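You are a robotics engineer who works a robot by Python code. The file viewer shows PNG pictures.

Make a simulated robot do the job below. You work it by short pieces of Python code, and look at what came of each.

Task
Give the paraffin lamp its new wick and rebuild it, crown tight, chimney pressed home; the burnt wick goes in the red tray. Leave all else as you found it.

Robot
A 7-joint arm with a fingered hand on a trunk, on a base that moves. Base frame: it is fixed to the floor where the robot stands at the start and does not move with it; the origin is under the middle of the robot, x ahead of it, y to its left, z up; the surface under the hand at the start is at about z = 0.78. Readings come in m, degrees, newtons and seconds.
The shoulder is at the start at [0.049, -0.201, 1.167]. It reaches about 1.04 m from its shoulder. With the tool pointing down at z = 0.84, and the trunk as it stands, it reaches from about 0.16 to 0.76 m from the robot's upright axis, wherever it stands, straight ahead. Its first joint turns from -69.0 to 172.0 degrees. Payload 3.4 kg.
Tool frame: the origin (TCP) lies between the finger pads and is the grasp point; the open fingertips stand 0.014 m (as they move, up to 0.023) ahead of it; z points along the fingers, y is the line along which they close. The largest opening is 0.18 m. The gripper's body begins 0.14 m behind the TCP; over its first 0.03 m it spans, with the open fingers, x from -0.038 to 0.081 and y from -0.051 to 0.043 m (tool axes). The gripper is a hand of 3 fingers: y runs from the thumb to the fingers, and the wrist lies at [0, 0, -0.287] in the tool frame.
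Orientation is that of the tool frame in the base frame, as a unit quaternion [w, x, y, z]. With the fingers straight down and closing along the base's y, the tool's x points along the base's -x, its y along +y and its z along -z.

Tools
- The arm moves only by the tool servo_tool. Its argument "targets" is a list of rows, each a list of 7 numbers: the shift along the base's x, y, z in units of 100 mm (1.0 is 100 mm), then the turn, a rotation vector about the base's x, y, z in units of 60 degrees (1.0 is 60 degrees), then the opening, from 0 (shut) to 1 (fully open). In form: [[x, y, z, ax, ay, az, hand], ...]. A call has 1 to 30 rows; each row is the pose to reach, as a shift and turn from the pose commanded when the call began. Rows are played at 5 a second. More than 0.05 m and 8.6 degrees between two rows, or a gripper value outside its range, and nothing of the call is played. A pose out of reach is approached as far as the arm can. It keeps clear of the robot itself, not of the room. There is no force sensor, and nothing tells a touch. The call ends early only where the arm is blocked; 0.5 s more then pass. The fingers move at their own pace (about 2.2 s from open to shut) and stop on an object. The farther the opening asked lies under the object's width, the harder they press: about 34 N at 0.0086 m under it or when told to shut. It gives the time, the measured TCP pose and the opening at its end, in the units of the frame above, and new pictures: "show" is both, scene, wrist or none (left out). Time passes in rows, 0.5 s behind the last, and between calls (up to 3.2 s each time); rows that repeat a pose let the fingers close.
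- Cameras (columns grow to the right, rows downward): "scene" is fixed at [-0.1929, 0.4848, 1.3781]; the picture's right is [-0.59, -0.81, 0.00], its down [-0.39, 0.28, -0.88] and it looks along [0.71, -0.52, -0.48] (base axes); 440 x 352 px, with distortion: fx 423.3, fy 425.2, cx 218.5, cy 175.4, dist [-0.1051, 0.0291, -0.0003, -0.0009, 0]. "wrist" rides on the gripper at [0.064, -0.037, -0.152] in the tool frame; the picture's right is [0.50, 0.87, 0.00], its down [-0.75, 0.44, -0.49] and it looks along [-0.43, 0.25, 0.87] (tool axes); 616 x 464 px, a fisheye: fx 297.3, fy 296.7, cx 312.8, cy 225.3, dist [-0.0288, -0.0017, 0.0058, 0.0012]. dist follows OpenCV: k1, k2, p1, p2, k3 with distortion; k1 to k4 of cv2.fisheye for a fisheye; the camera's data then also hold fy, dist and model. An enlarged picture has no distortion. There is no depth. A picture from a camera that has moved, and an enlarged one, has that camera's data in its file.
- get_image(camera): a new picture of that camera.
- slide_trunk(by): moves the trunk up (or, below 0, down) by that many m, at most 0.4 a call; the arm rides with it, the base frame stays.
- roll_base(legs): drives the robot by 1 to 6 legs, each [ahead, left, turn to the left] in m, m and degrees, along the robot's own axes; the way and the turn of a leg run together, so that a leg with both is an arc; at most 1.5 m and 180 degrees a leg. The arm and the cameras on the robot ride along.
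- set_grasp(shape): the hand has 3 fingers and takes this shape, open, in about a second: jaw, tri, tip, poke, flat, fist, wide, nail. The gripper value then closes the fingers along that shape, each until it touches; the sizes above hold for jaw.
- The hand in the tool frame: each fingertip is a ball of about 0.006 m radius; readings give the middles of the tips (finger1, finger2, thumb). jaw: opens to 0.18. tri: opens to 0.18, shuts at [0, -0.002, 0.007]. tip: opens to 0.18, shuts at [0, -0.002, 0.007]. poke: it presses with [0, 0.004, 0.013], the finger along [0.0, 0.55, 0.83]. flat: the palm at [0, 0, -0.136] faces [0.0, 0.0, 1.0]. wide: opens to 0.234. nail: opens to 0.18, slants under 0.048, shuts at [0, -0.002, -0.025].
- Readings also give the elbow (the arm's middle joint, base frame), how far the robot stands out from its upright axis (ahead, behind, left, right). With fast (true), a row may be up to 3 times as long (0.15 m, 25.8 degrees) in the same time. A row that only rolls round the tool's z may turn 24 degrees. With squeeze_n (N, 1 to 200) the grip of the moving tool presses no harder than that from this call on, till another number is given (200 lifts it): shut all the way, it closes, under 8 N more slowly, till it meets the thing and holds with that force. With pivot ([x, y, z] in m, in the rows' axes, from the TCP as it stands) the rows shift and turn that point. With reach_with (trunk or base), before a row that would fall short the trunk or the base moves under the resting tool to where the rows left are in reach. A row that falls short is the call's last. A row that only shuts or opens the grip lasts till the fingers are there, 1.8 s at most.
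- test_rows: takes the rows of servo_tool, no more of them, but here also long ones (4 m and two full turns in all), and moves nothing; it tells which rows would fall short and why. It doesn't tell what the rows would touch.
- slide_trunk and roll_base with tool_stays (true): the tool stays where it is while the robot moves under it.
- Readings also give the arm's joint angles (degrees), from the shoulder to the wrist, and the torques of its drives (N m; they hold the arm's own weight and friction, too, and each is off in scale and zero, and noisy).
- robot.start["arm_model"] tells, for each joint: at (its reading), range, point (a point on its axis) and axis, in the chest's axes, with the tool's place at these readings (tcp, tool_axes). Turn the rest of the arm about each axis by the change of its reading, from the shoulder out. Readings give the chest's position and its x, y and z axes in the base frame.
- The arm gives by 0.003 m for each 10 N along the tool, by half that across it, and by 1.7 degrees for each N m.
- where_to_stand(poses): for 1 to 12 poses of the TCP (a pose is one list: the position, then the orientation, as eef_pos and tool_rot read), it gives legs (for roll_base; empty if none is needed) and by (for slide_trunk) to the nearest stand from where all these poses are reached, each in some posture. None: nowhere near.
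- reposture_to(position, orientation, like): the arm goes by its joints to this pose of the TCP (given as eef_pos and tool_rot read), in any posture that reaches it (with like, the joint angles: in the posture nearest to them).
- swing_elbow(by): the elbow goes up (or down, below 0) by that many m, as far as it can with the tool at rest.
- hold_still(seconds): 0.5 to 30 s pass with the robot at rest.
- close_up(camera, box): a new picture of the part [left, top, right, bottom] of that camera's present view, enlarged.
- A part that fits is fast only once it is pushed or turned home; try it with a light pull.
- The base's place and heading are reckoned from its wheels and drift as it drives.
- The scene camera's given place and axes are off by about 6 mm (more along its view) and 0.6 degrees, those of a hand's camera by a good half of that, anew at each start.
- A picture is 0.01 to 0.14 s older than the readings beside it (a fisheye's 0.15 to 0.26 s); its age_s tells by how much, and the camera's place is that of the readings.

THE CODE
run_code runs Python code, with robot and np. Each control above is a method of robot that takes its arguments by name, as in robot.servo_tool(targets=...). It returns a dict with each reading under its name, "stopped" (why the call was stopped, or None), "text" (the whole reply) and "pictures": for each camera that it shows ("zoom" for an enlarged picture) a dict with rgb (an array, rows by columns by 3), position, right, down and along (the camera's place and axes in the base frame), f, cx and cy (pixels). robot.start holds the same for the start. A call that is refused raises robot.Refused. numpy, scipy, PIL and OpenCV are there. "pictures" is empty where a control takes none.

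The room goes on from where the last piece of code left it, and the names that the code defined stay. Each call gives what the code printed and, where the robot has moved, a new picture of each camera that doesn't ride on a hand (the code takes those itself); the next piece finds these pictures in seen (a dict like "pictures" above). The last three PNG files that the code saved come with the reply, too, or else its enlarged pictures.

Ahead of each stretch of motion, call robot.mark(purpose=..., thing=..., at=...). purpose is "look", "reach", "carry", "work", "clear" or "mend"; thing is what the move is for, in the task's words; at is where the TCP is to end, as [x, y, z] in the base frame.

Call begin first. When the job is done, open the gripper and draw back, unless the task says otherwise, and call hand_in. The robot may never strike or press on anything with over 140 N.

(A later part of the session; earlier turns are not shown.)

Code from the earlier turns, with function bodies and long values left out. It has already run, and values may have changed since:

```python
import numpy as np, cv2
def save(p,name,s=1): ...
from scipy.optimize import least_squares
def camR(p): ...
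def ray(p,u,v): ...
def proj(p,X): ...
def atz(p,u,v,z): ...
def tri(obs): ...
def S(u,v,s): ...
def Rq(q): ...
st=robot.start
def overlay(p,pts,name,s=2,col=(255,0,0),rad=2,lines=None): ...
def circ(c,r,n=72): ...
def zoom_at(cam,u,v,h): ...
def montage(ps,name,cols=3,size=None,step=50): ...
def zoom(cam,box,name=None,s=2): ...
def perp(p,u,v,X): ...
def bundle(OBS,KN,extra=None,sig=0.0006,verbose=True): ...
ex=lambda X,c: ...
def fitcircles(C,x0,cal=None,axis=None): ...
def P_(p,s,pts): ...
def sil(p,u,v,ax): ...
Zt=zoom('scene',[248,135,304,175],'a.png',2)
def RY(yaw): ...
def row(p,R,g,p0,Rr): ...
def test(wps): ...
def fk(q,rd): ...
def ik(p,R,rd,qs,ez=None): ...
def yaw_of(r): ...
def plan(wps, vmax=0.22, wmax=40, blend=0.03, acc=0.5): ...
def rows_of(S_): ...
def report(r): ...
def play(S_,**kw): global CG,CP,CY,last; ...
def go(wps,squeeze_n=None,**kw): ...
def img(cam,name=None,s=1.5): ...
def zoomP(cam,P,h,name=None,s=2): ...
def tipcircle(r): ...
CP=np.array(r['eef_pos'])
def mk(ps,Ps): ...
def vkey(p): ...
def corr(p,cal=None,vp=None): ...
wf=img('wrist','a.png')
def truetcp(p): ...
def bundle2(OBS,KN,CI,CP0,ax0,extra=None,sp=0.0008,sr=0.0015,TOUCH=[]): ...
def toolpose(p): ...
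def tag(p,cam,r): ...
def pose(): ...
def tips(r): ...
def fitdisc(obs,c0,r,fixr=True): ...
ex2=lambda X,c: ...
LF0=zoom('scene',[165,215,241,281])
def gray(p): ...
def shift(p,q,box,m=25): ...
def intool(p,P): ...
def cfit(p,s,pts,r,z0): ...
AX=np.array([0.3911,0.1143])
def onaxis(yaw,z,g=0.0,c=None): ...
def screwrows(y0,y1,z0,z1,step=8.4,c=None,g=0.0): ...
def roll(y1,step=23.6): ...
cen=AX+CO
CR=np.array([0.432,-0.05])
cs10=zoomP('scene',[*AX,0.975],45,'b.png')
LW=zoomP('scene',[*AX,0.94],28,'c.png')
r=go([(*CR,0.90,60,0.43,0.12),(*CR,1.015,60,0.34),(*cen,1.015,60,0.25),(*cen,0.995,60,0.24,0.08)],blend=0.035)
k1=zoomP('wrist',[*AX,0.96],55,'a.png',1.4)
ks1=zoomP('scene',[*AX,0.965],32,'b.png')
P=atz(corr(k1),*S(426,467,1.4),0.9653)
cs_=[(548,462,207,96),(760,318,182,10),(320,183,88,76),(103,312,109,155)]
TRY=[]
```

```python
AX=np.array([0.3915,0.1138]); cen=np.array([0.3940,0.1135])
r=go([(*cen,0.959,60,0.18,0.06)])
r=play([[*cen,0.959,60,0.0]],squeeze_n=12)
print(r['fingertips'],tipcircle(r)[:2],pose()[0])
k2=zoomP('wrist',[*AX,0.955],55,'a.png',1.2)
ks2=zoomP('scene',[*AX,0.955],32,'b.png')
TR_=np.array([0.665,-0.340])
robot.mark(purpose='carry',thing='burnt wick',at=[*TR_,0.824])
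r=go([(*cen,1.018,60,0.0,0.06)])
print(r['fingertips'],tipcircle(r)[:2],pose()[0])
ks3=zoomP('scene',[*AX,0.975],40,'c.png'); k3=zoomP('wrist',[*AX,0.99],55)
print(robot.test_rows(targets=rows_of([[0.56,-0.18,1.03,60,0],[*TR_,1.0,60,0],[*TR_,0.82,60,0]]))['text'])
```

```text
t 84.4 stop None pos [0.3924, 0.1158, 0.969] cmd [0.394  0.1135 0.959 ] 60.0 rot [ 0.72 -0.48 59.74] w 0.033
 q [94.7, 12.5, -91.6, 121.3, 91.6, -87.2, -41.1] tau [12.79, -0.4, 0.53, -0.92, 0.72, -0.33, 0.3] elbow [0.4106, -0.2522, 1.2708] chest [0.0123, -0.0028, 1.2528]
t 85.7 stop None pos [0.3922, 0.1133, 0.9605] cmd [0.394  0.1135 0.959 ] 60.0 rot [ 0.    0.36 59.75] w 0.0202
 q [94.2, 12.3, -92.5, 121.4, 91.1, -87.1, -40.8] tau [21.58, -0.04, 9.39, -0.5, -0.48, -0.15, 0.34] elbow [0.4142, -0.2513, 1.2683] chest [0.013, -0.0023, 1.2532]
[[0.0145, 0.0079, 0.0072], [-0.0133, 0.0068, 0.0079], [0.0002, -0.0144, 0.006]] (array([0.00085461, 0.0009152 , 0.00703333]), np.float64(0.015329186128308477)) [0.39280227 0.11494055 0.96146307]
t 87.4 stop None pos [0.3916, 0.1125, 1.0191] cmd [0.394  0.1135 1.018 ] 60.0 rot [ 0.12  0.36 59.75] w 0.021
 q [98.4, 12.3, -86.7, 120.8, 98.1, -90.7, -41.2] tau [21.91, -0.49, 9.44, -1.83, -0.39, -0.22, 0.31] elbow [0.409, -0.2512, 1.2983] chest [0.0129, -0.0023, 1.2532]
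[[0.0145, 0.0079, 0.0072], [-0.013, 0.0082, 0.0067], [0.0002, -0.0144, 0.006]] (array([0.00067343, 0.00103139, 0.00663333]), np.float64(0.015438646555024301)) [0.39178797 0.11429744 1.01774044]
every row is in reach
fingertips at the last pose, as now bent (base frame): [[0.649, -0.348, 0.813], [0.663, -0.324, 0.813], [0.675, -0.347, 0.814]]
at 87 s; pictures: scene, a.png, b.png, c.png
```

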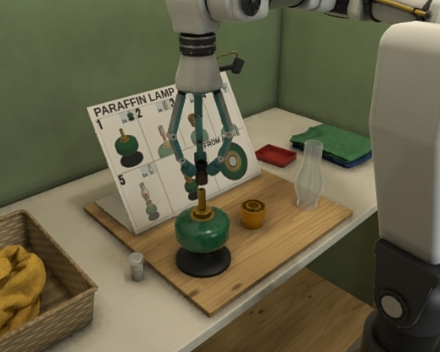

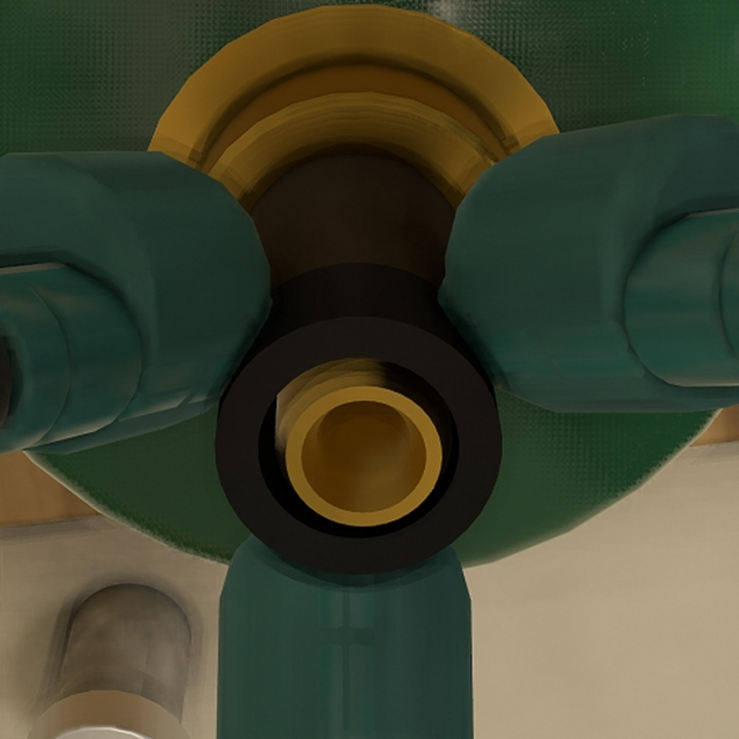

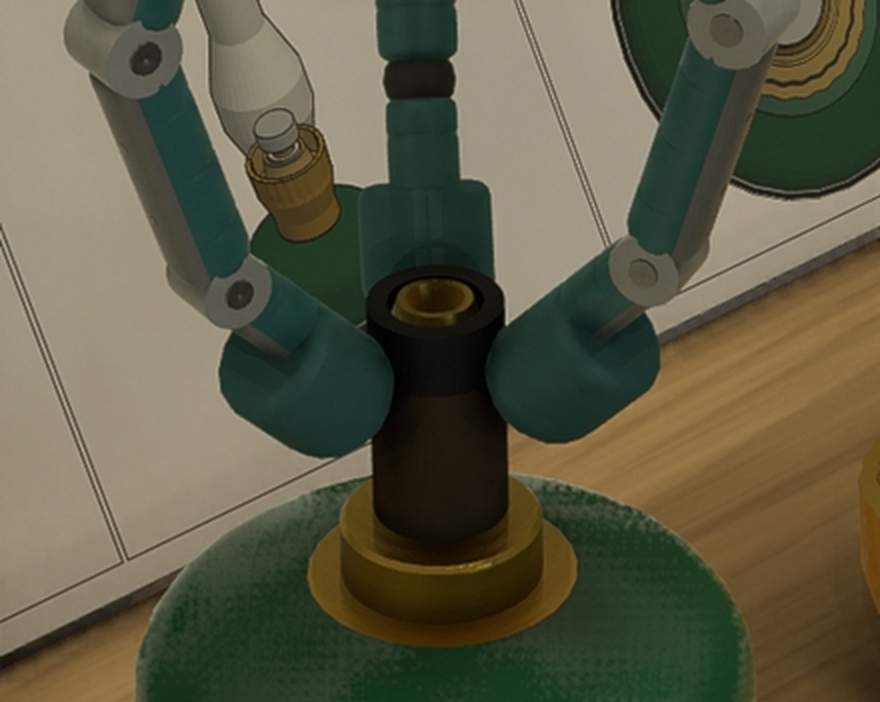

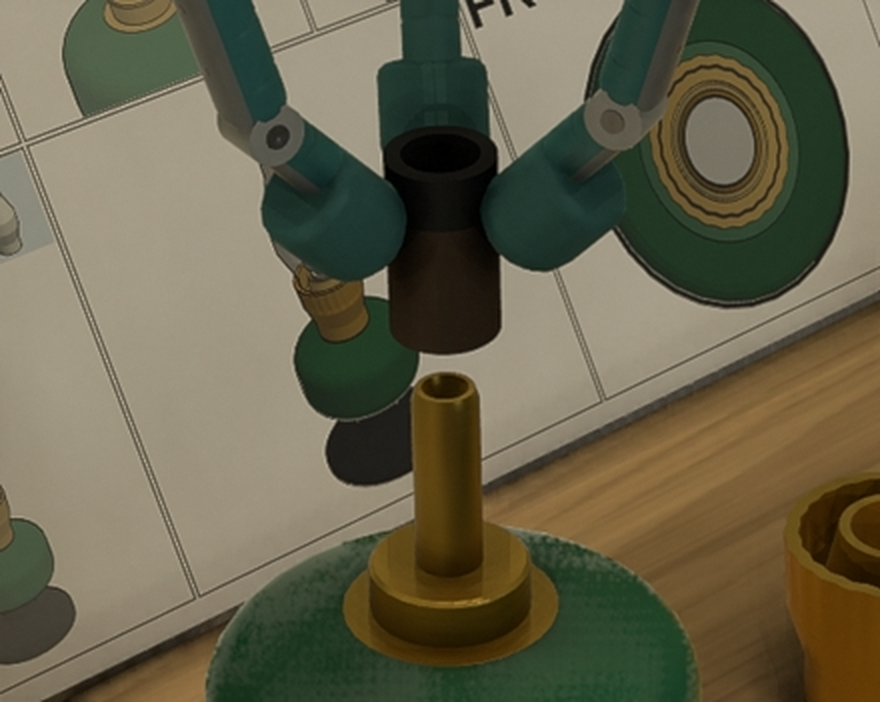

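```python
LF3=zoom('scene',[165,215,241,281])
print('foot',shift(LF0,LF3,(66,230,376,340),10))
LT=zoomP('scene',[*AX,0.94],28,'a.png')
save(k3,'b.png',1.2)
print('wick bottom',sil(ks3,*S(390,328,2),AX),sil(ks3,*S(501,326,2),AX),'top',sil(ks3,*S(384,154,2),AX),sil(ks3,*S(497,152,2),AX))
print('at grasp: top',sil(ks2,*S(366,296,2),AX),sil(ks2,*S(504,293,2),AX))
```

```text
foot [2.18 0.26 1.  ]
wick bottom (np.float64(0.9802), 0.0114) (np.float64(0.9799), -0.0122) top (np.float64(1.0217), 0.0114) (np.float64(1.0215), -0.012)
at grasp: top (np.float64(0.966), 0.0119) (np.float64(0.9658), -0.0118)
at 87 s; pictures: a.png, b.png
```

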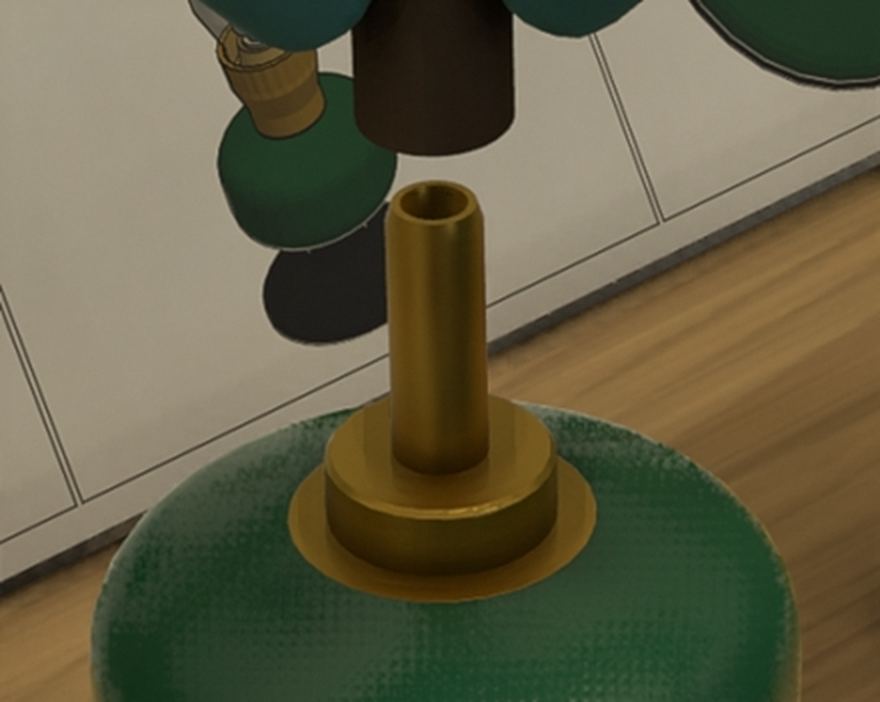

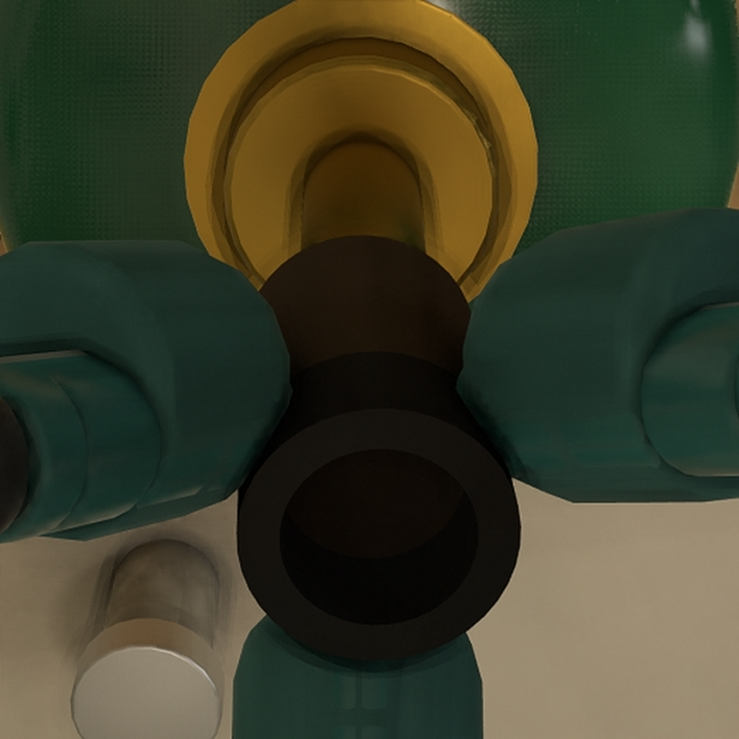

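```python
r=go([(0.41,0.08,1.035,60,0),(0.575,-0.24,1.04,60,0),(*TR_,0.97,60,0),(*TR_,0.835,60,0,0.12)],blend=0.05)
print(r['fingertips'],pose()[0])
t1=zoomP('wrist',[*TR_,0.79],110,'a.png',1.5)
ts1=zoomP('scene',[*TR_,0.81],28,'b.png')
```

```text
t 92.0 stop None pos [0.6662, -0.3394, 0.8364] cmd [ 0.665 -0.34   0.835] 60.0 rot [ 0.    0.   59.84] w 0.0192
 q [81.4, 45.0, -92.8, 78.8, 84.5, -78.7, -115.3] tau [24.42, 1.27, 8.71, 0.11, -0.57, -0.05, 0.37] elbow [0.3204, -0.4499, 1.2004] chest [0.0137, -0.0065, 1.2547]
[[0.0127, 0.0083, 0.0067], [-0.013, 0.0082, 0.0067], [0.0002, -0.0144, 0.006]] [ 0.66487087 -0.33815092  0.83561557]
at 92 s; pictures: scene, a.png, b.png
```

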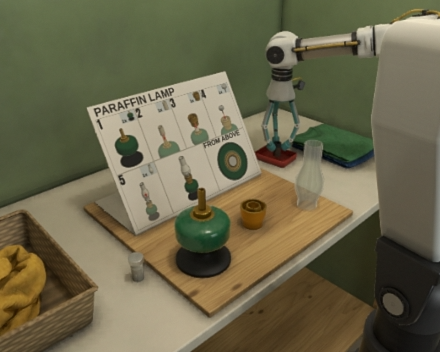

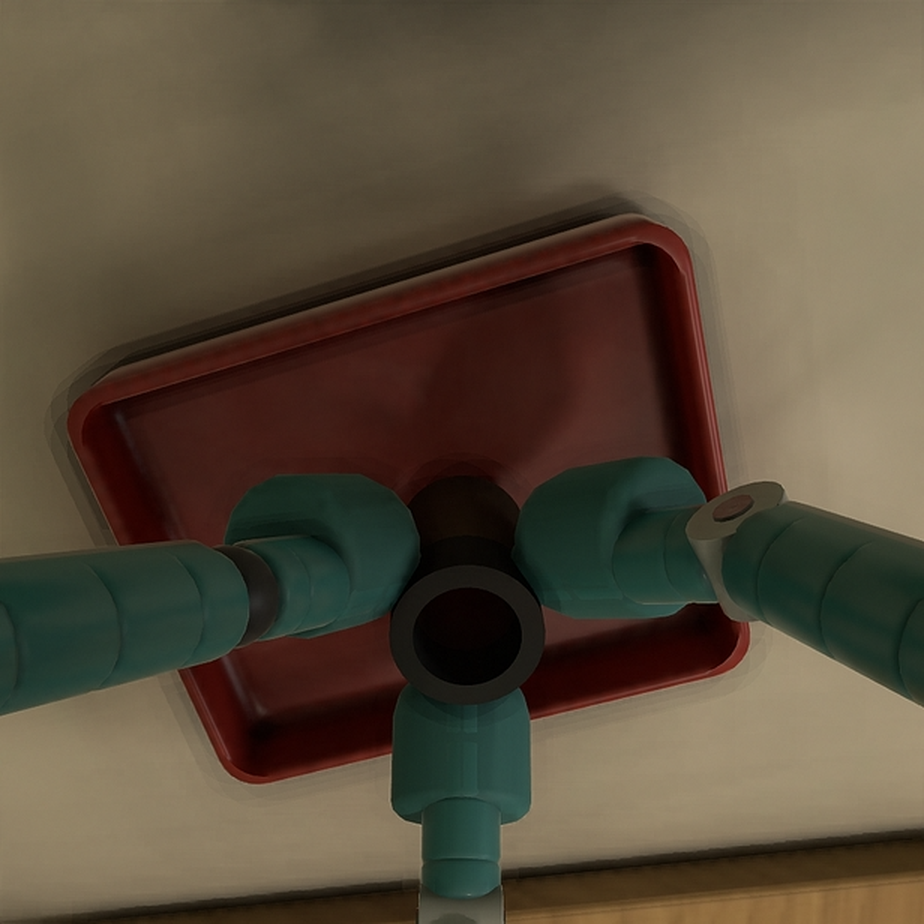

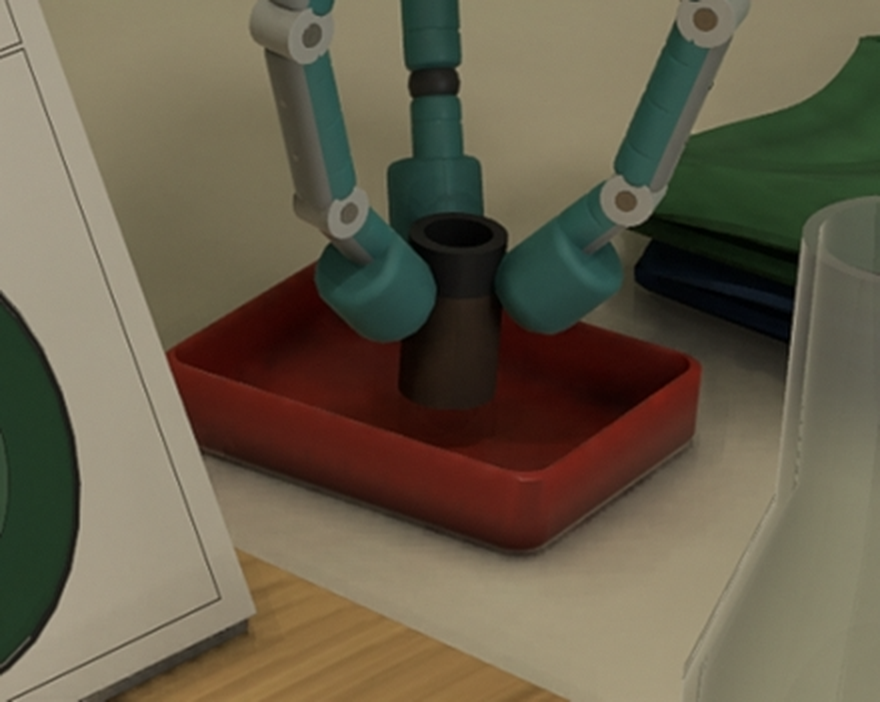

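```python
print(tri([(corr(Zt),*S(322,264,2)),(corr(t1),*S(126,410,1.5))]))
print(tri([(corr(ts1),*S(458,233,2)),(corr(t1),*S(468,635,1.5))]))
r=go([(*TR_,0.8225,60,0,0.025)])
print(r['fingertips'],pose()[0])
ts2=zoomP('scene',[*TR_,0.81],28,'b.png')
print(shift(ts1,ts2,(205,105,255,150),30), ts2['f']/1.33/1000)
```

```text
(array([ 0.72490991, -0.36123062,  0.7904371 ]), [np.float64(0.0019958194068861153), np.float64(0.001995819406886477)])
(array([ 0.66290598, -0.33977932,  0.84224122]), [np.float64(0.0010757590456888508), np.float64(0.0010757590456886789)])
t 93.0 stop None pos [0.6638, -0.3397, 0.8223] cmd [ 0.665  -0.34    0.8225] 60.0 rot [ 0.12  0.12 59.84] w 0.0197
 q [80.3, 44.7, -92.9, 78.3, 83.9, -77.7, -115.4] tau [24.08, 0.81, 8.61, -0.04, -0.46, 0.01, 0.31] elbow [0.3186, -0.447, 1.1922] chest [0.0138, -0.0065, 1.2547]
[[0.013, 0.0085, 0.0066], [-0.013, 0.0082, 0.0067], [0.0002, -0.0144, 0.006]] [ 0.66292309 -0.33967139  0.8236058 ]
[ 0.24 23.93  0.99] 1.9928571428571427
at 93 s; pictures: scene, b.png
```

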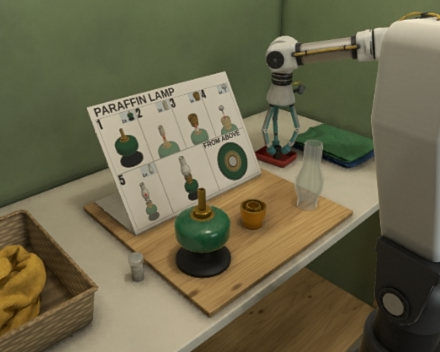

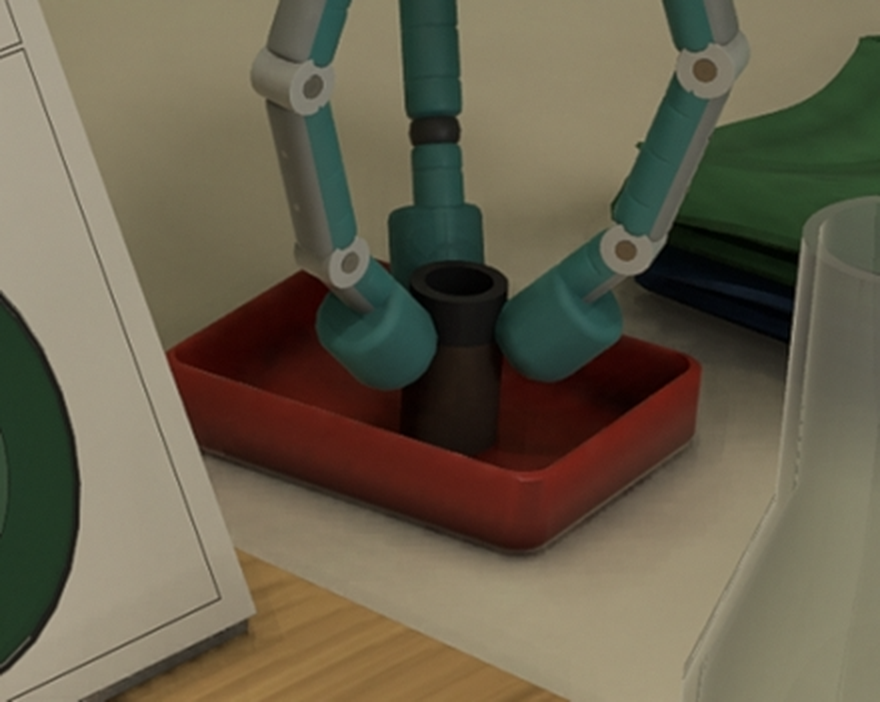

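```python
r=play([[*TR_,0.8212,60,0.0]])
ts3=zoomP('scene',[*TR_,0.81],28); print(shift(ts2,ts3,(205,128,255,172),30))
robot.mark(purpose='clear',thing='burnt wick',at=[*TR_,0.86])
r=play([[*TR_,0.8214,60,0.13],[*TR_,0.8218,60,0.18],[*TR_,0.824,60,0.23]])
ts4=zoomP('scene',[*TR_,0.81],28,'b.png'); print(shift(ts3,ts4,(212,128,250,170),30))
t2=zoomP('wrist',[*TR_,0.81],60,'a.png',1.3)
print(pose()[0])
```

```text
t 93.3 stop None pos [0.6639, -0.3399, 0.8221] cmd [ 0.665  -0.34    0.8212] 60.0 rot [ 0.    0.   59.84] w 0.0196
 q [80.2, 44.7, -92.9, 78.2, 83.9, -77.6, -115.5] tau [23.1, 0.53, 8.27, -0.47, -0.44, 0.07, 0.29] elbow [0.3186, -0.447, 1.1922] chest [0.0135, -0.0064, 1.2547]
[-1.07  1.38  0.99]
t 95.6 stop None pos [0.6637, -0.3395, 0.8257] cmd [ 0.665 -0.34   0.824] 60.0 rot [ 0.    0.   59.84] w 0.0413
 q [80.3, 44.8, -92.8, 78.3, 83.9, -77.8, -115.5] tau [25.63, 1.55, 9.03, 0.25, -0.41, -0.25, 0.35] elbow [0.3187, -0.4495, 1.1962] chest [0.0137, -0.0065, 1.2547]
[-0.11 -0.05  0.86]
[ 0.663723   -0.34035089  0.82481557]
at 96 s; pictures: scene, b.png, a.png
```

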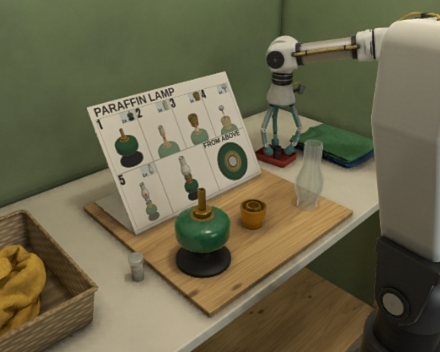

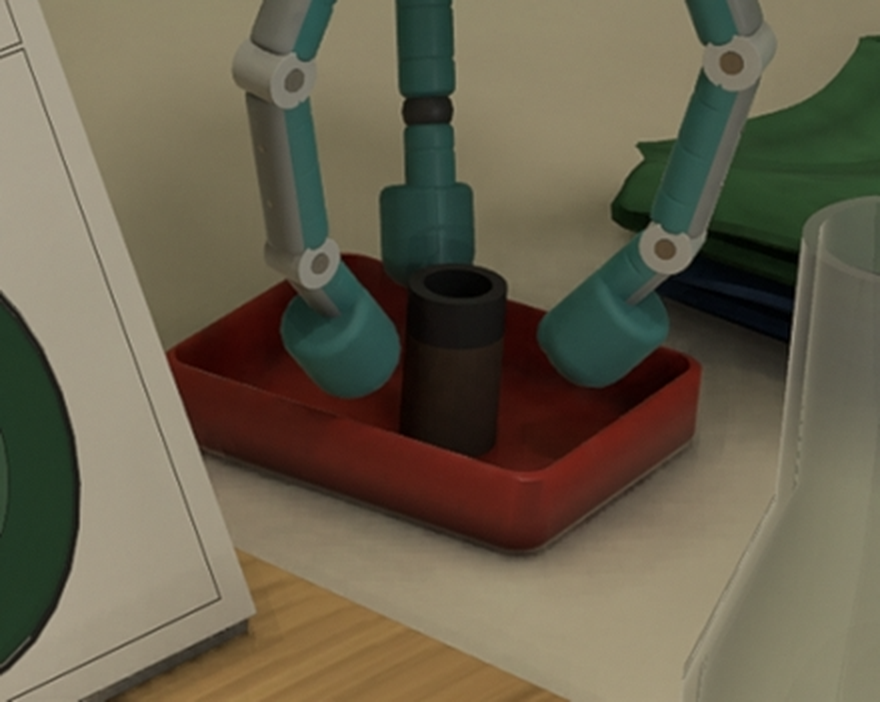

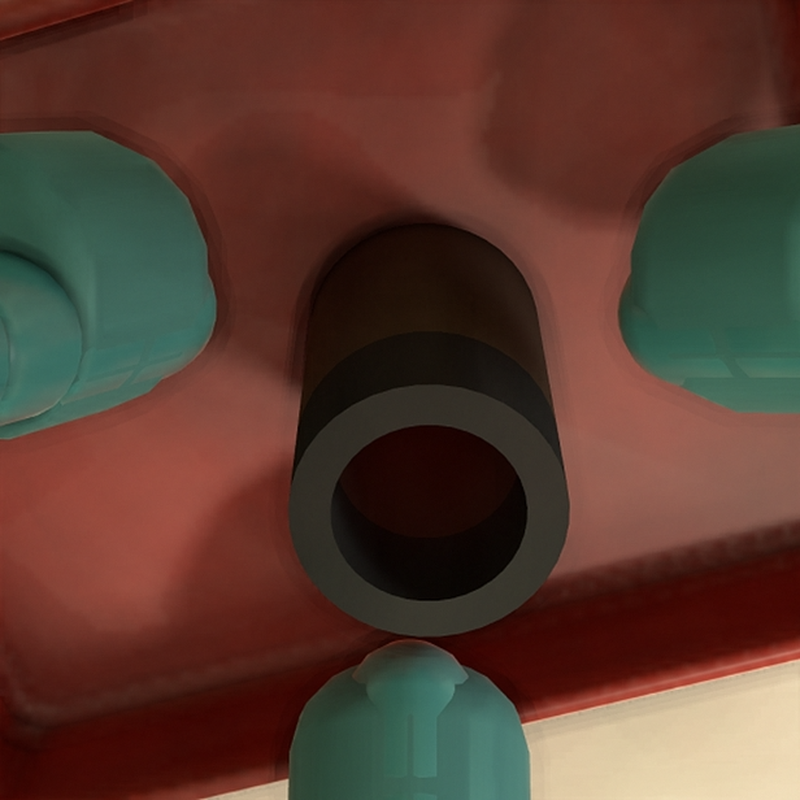

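```python
BWK=tri([(corr(ts4),*S(457,284,2)),(corr(t2),*S(429,511,1.3))]); print(BWK, atz(corr(t2),*S(429,511,1.3),0.8268))
wx,wy=0.4362,0.2431
robot.mark(purpose='reach',thing='flame spreader',at=[wx,wy,0.838])
r=go([(*TR_,0.86,60,0.25,0.1),(*TR_,0.98,60,0.27),(0.575,-0.24,1.03,60,0.28),(wx+0.005,wy-0.01,1.02,60,0.28),(wx,wy,0.93,60,0.28,0.18),(wx,wy,0.868,60,0.28,0.12)],blend=0.05)
print(r['fingertips'],pose()[0])
a4=zoomP('wrist',[wx,wy,0.83],55,'a.png',1.3)
b4=zoomP('scene',[wx,wy,0.835],30,'b.png',2)
```

```text
(array([ 0.66193002, -0.33987071,  0.8289642 ]), [np.float64(0.0009303084034141698), np.float64(0.0009303084034140808)]) [ 0.66259891 -0.33811101  0.8268    ]
t 100.8 stop None pos [0.4339, 0.2438, 0.8689] cmd [0.4362 0.2431 0.868 ] 60.0 rot [ 0.    0.12 59.84] w 0.0492
 q [86.2, -7.6, -99.8, 92.8, 84.0, -81.4, -48.6] tau [21.74, -1.66, 9.3, 0.38, -0.54, -0.07, 0.38] elbow [0.4013, -0.1178, 1.2175] chest [0.0134, -0.0003, 1.2557]
[[0.0273, 0.0155, 0.0073], [-0.0269, 0.0152, 0.0074], [0.0002, -0.0324, 0.0061]] [0.43480368 0.24459481 0.86988917]
at 101 s; pictures: scene, a.png, b.png
```

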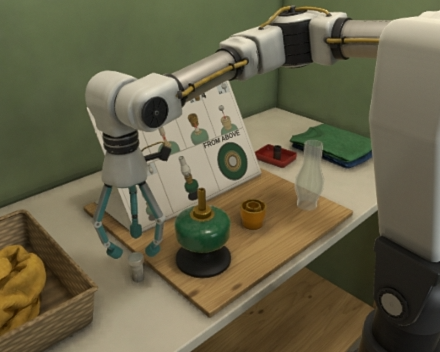

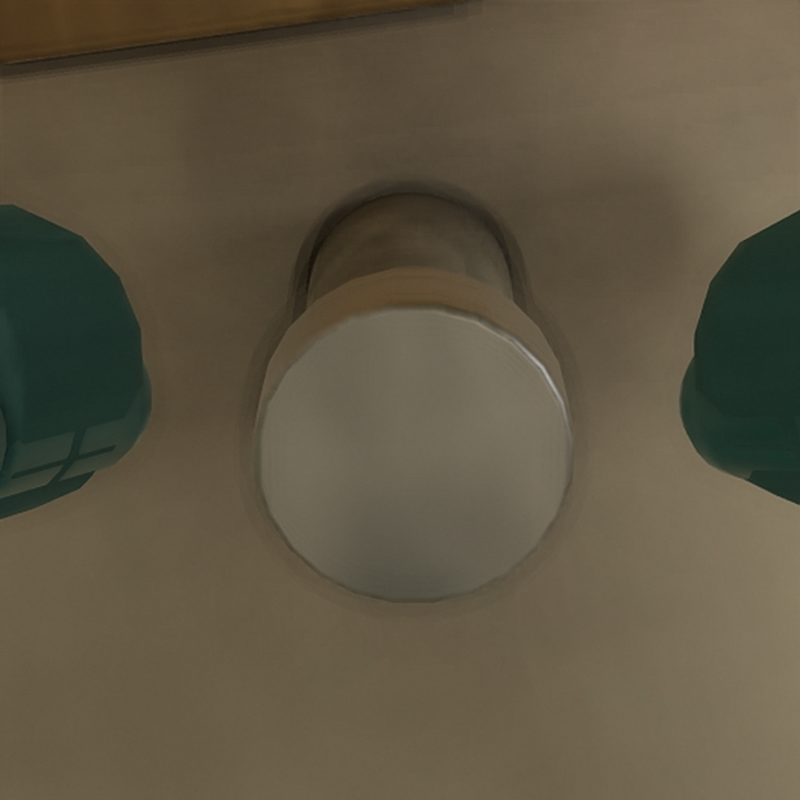

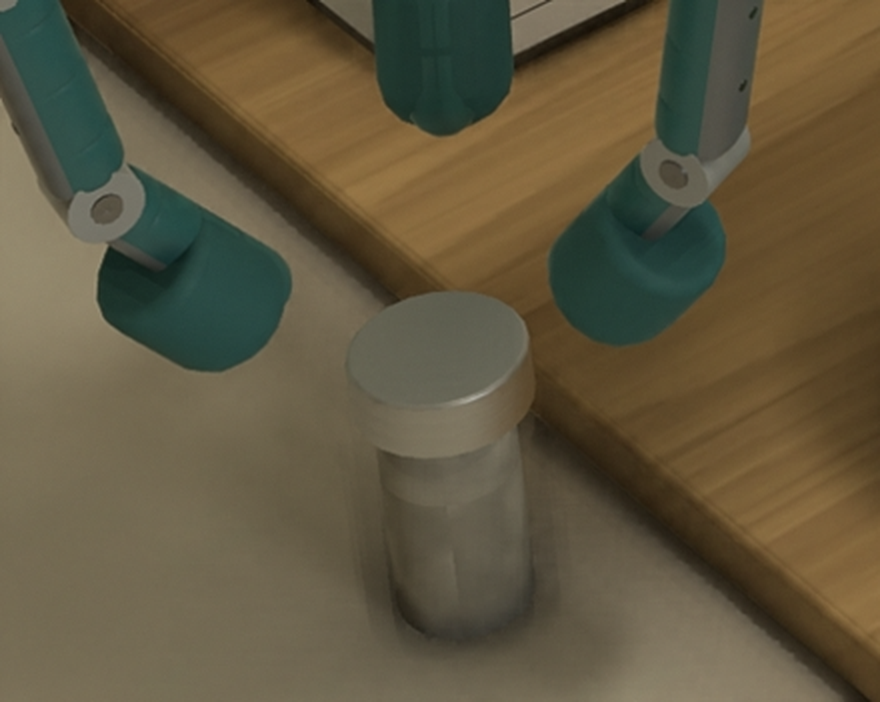

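```python
H=tri([(corr(a4),*S(416,453,1.3)),(corr(b4),*S(438,350,2))])[0]; print(H)
d=H[:2]-pose()[0][:2]+[0.0006,-0.0003]; print(d)
wx,wy=CP[:2]+d
r=go([(wx,wy,0.8375,60,0.25,0.05)])
r=play([[wx,wy,0.8375,60,0.0]],squeeze_n=12)
print(r['fingertips'],tipcircle(r)[:2],pose()[0])
b5=zoomP('scene',[wx,wy,0.83],30,'c.png',2)
```

```text
[0.43460219 0.24450404 0.83565214]
[ 0.00039852 -0.00039077]
t 102.8 stop None pos [0.4347, 0.2431, 0.8383] cmd [0.4366 0.2427 0.8375] 60.0 rot [ 0.    0.   59.84] w 0.0451
 q [83.5, -7.9, -102.1, 91.4, 81.4, -79.4, -49.0] tau [21.83, -2.24, 9.24, 0.12, -0.55, -0.06, 0.29] elbow [0.3982, -0.1195, 1.1964] chest [0.0133, -0.0004, 1.2557]
t 104.1 stop None pos [0.4347, 0.2431, 0.8381] cmd [0.4366 0.2427 0.8375] 60.0 rot [ 0.    0.   59.84] w 0.0266
 q [83.5, -7.9, -102.1, 91.3, 81.4, -79.4, -49.0] tau [21.94, -2.71, 9.3, 0.43, -0.48, -0.15, 0.37] elbow [0.3982, -0.1195, 1.1964] chest [0.0133, -0.0003, 1.2557]
[[0.0156, 0.0078, 0.0069], [-0.0165, 0.0104, 0.0071], [0.0, -0.0185, 0.006]] (array([-1.18856056e-03, -1.83823280e-05,  6.66666667e-03]), np.float64(0.018519796650721856)) [0.43558886 0.24376223 0.83782201]
at 104 s; pictures: scene, c.png
```

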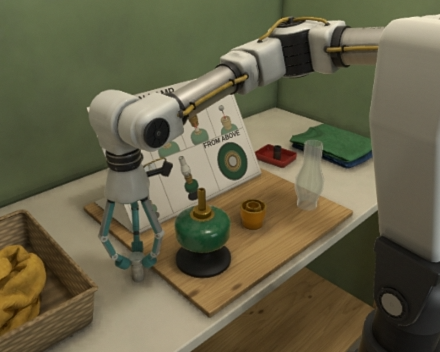

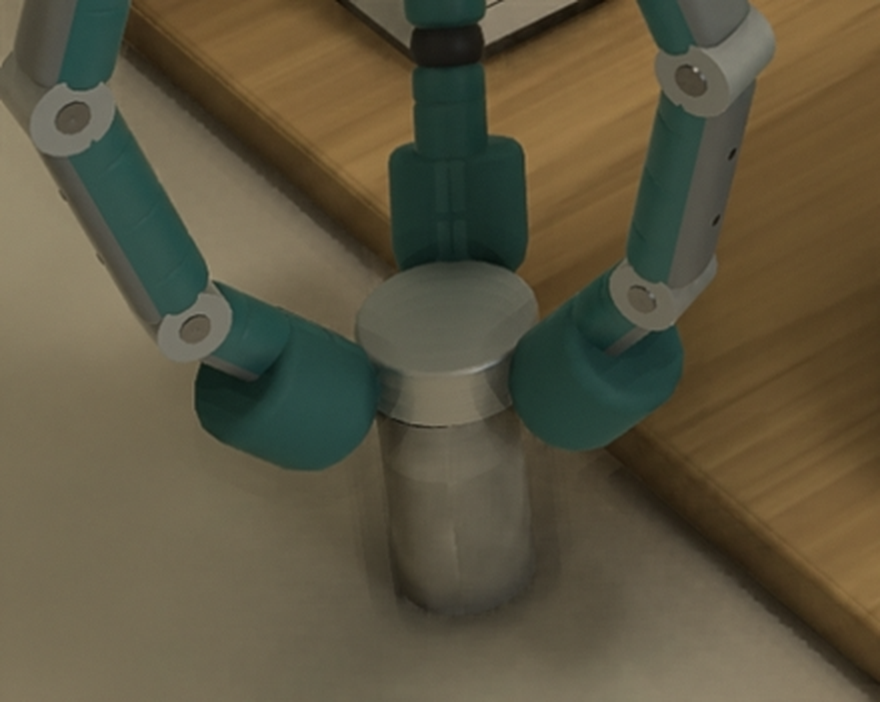

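```python
robot.mark(purpose='carry',thing='flame spreader',at=[*TR_,0.842])
r=go([(wx,wy,0.885,60,0,0.08),(wx,wy,1.04,60,0),(0.575,-0.24,1.05,60,0),(*TR_,0.98,60,0),(*TR_,0.878,60,0,0.12)],blend=0.04)
print(r['fingertips'],pose()[0])
t3=zoomP('wrist',[*TR_,0.845],60,'a.png',1.3)
ts5=zoomP('scene',[*TR_,0.845],28,'b.png')
NW=zoomP('scene',[wx,wy,0.81],30,'c.png')
```

```text
t 110.3 stop None pos [0.6642, -0.3431, 0.8784] cmd [ 0.665 -0.34   0.878] 60.0 rot [ 0.    0.   59.84] w 0.0266
 q [83.7, 46.3, -90.5, 80.9, 85.3, -83.0, -115.0] tau [25.19, 0.03, 9.37, 0.19, -0.52, -0.21, 0.37] elbow [0.3131, -0.4576, 1.215] chest [0.0115, -0.0072, 1.2553]
[[0.0165, 0.0095, 0.0068], [-0.0178, 0.01, 0.0064], [0.0, -0.0185, 0.006]] [ 0.66500632 -0.34169419  0.87664564]
at 110 s; pictures: scene, a.png, b.png, c.png
```

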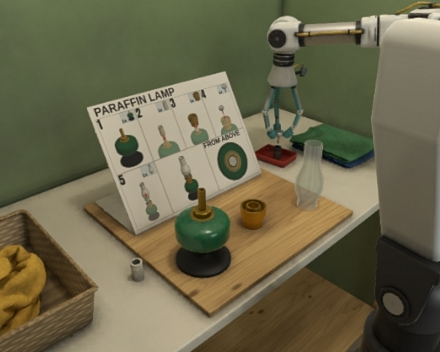

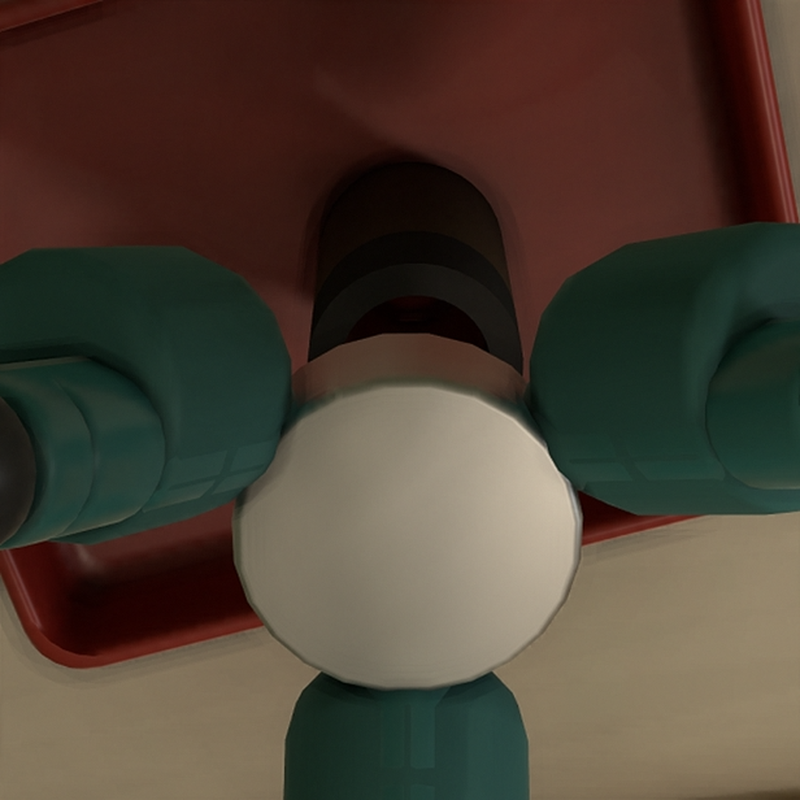

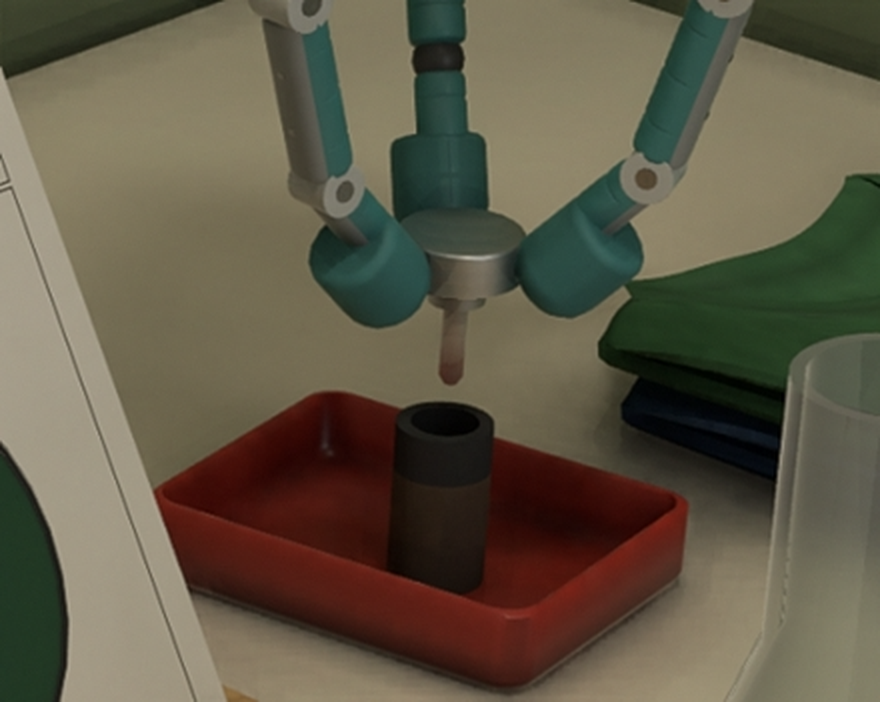

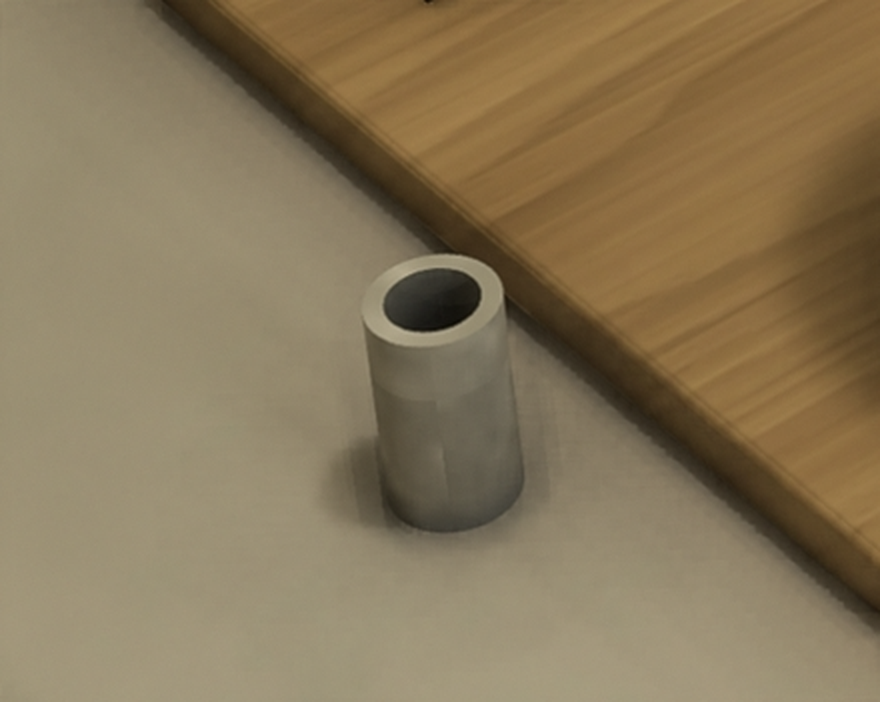

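```python
dh=fitdisc(P_(ts5,2,[(410,216),(460,208),(505,216),(526,234),(505,252),(465,256),(430,250)])+P_(t3,1.3,[(233,537),(582,537),(407,690),(407,384),(283,650),(532,650),(290,425),(525,427)]),[0.665,-0.341,0.878],0.0152)
dw=fitdisc(P_(ts5,2,[(395,420),(445,402),(494,421),(445,442),(410,406),(480,407)])+P_(t3,1.3,[(415,263),(360,277),(470,277),(322,315),(508,318)]),[0.663,-0.339,0.828],0.0119)
print('pin',sil(ts5,*S(451,373,2),dh[:2]),'bore',sil(ts5,*S(445,421,2),dw[:2]))
print(dw[:3]-dh[:3])
```

```text
centre [ 0.6635 -0.3418  0.8777] lean deg toward x,y [ 0.3 -0.4] r 0.0152 rms 1.06
centre [ 0.6624 -0.3398  0.8284] lean deg toward x,y [4.7 5.9] r 0.0118 rms 0.69
pin (np.float64(0.8406), -0.0015) bore (np.float64(0.8287), -0.0015)
[-0.00107541  0.0019431  -0.0493476 ]
at 110 s; pictures: none, as the robot has not moved
```

```python
tx,ty=TR_+[-0.0009,0.0023]
r=go([(tx,ty,0.868,60,0,0.04),(tx,ty,0.8425,60,0,0.035)],blend=0.004)
print(r['fingertips'],pose()[0])
ts6=zoomP('scene',[*TR_,0.83],28,'b.png')
```

```text
t 111.8 stop None pos [0.6617, -0.3385, 0.8453] cmd [ 0.6641 -0.3377  0.8425] 60.0 rot [ 0.    0.   59.84] w 0.0267
 q [80.9, 45.6, -90.8, 80.1, 83.7, -80.3, -114.7] tau [22.34, 0.92, 8.27, -0.2, -0.4, 0.01, 0.31] elbow [0.3166, -0.4528, 1.1973] chest [0.0114, -0.0071, 1.2553]
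[[0.0165, 0.0095, 0.0068], [-0.0178, 0.01, 0.0064], [0.0, -0.0185, 0.006]] [ 0.66198602 -0.33656415  0.84570911]
at 112 s; pictures: scene, b.png
```

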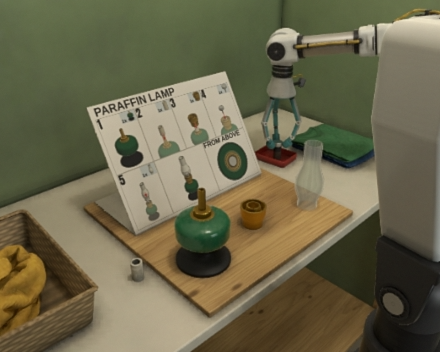

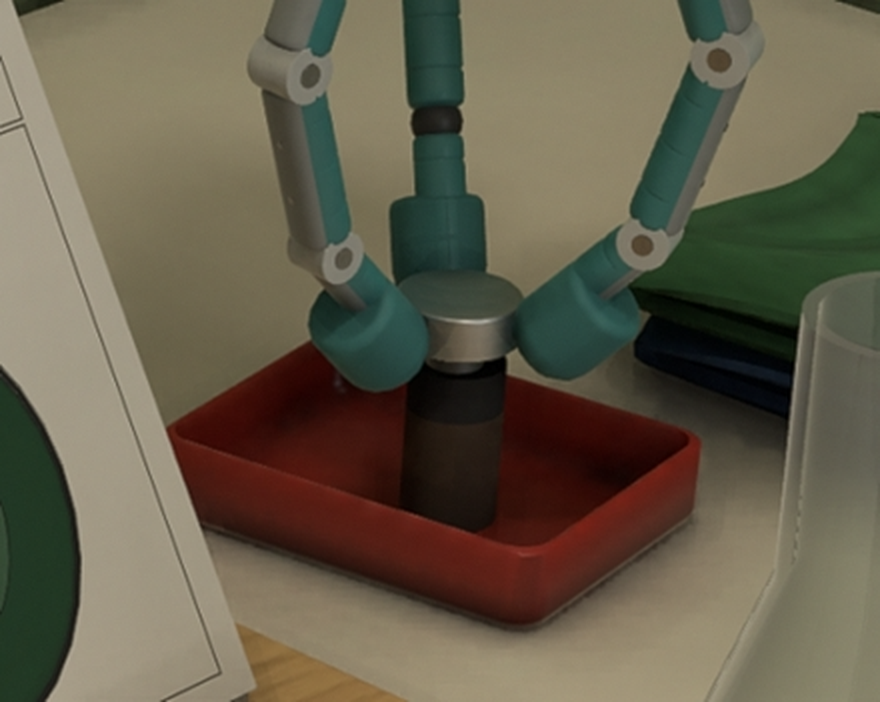

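```python
t4=zoomP('wrist',[*TR_,0.83],60,'a.png',1.3)
print(t4['tp'],t3['tp'])
print(intool(t3,dh[:3])*1000)
print('head now',t4['tp']+t4['tR'].apply(intool(t3,dh[:3])))
```

```text
[ 0.66198602 -0.33656415  0.84570911] [ 0.66500632 -0.34169419  0.87664564]
[ 0.85024597  1.29996165 -1.09344277]
head now [ 0.66043571 -0.33664804  0.84680362]
at 112 s; pictures: a.png
```

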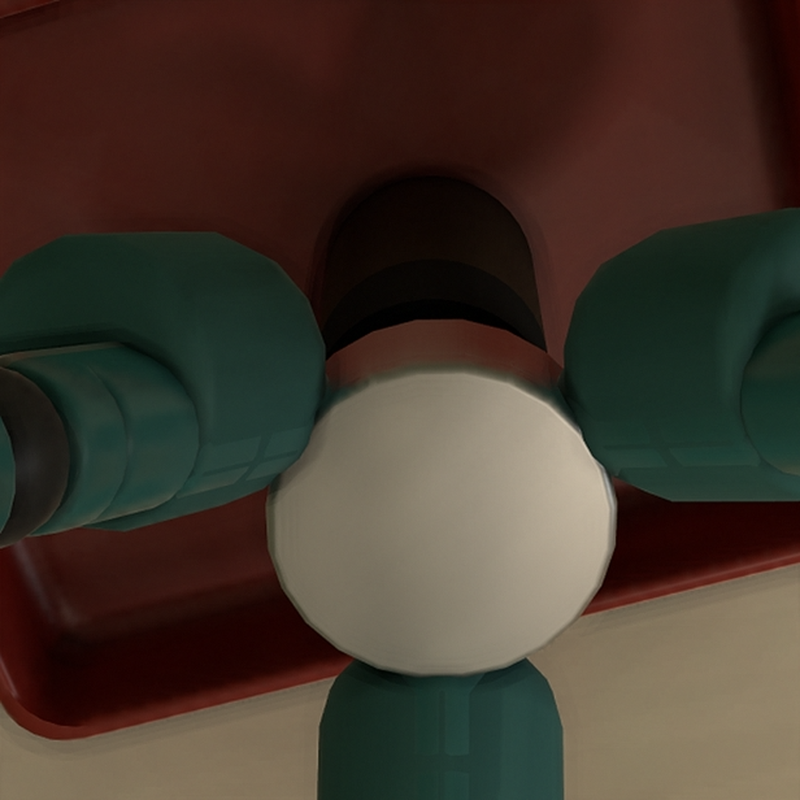

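```python
def bright(p,name,s=1.3,g=0.5):
    a=np.asarray(p['rgb']).astype(float)/255; save(dict(rgb=(a**g*255)),name,s)
def cen_at(p,s,pts,r,z):
    Q=np.array([atz(corr(p),*S(u,v,s),z)[:2] for u,v in pts])
    s_=least_squares(lambda x:(np.linalg.norm(Q-x,axis=1)-r)*1000,Q.mean(0)+[0,0.004],x_scale=0.001); return s_.x,round(float(np.sqrt(np.mean(s_.fun**2))),2)
print('t2 top',cen_at(t2,1.3,[(290,512),(569,510),(429,384),(429,636)],0.0119,0.8278),'foot',cen_at(t2,1.3,[(425,222),(360,242),(490,243),(320,285),(530,285)],0.0119,0.7862))
print('t3 top',cen_at(t3,1.3,[(415,263),(360,277),(470,277),(322,315),(508,318)],0.0119,0.8278),'foot',cen_at(t3,1.3,[(411,161),(360,177),(462,177),(328,210),(495,210)],0.0119,0.7862),'head',atz(corr(t3),*S(407,535,1.3),t3['tp'][2]+0.001))
print('t4 foot',cen_at(t4,1.3,[(430,175),(375,191),(485,191),(338,228),(520,228)],0.0119,0.7862),'head',atz(corr(t4),*S(442,521,1.3),t4['tp'][2]+0.001))
bright(t4,'a.png')
```

```text
t2 top (array([ 0.66257757, -0.33826359]), 0.19) foot (array([ 0.66259849, -0.33891534]), 0.13)
t3 top (array([ 0.66343815, -0.33869894]), 0.08) foot (array([ 0.66335974, -0.33901988]), 0.16) head [ 0.66459293 -0.3419163   0.87764564]
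t4 foot (array([ 0.66253909, -0.33858364]), 0.04) head [ 0.66152696 -0.33683159  0.84670911]
at 112 s; pictures: a.png
```

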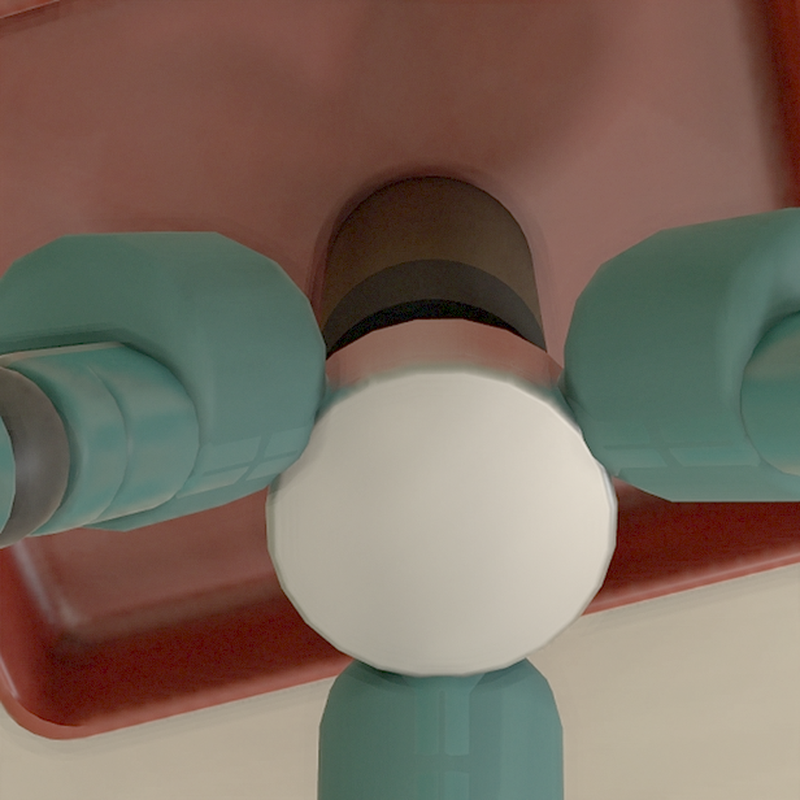

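```python
tx,ty=CP[:2]+[0.0008,-0.0013]
r=play([[*(CP[:2]+[0.0002,-0.0003]),0.8460,60,0],[tx,ty,0.8460,60,0],[tx,ty,0.8425,60,0],[tx,ty,0.8385,60,0]])
print(r['fingertips'],pose()[0])
ts7=zoomP('scene',[*TR_,0.83],28,'b.png')
t5=zoomP('wrist',[*TR_,0.83],60); bright(t5,'a.png')
```

```text
t 112.9 stop None pos [0.6624, -0.3392, 0.8404] cmd [ 0.6649 -0.339   0.8385] 60.0 rot [ 0.    0.   59.84] w 0.0267
 q [80.4, 45.4, -90.8, 79.5, 83.5, -80.0, -115.1] tau [23.43, 0.86, 8.61, -0.08, -0.44, -0.02, 0.35] elbow [0.3137, -0.4521, 1.1966] chest [0.0114, -0.0071, 1.2553]
[[0.0165, 0.0095, 0.0068], [-0.0178, 0.01, 0.0064], [0.0, -0.0185, 0.006]] [ 0.66198088 -0.33857489  0.83900643]
at 113 s; pictures: scene, b.png, a.png
```

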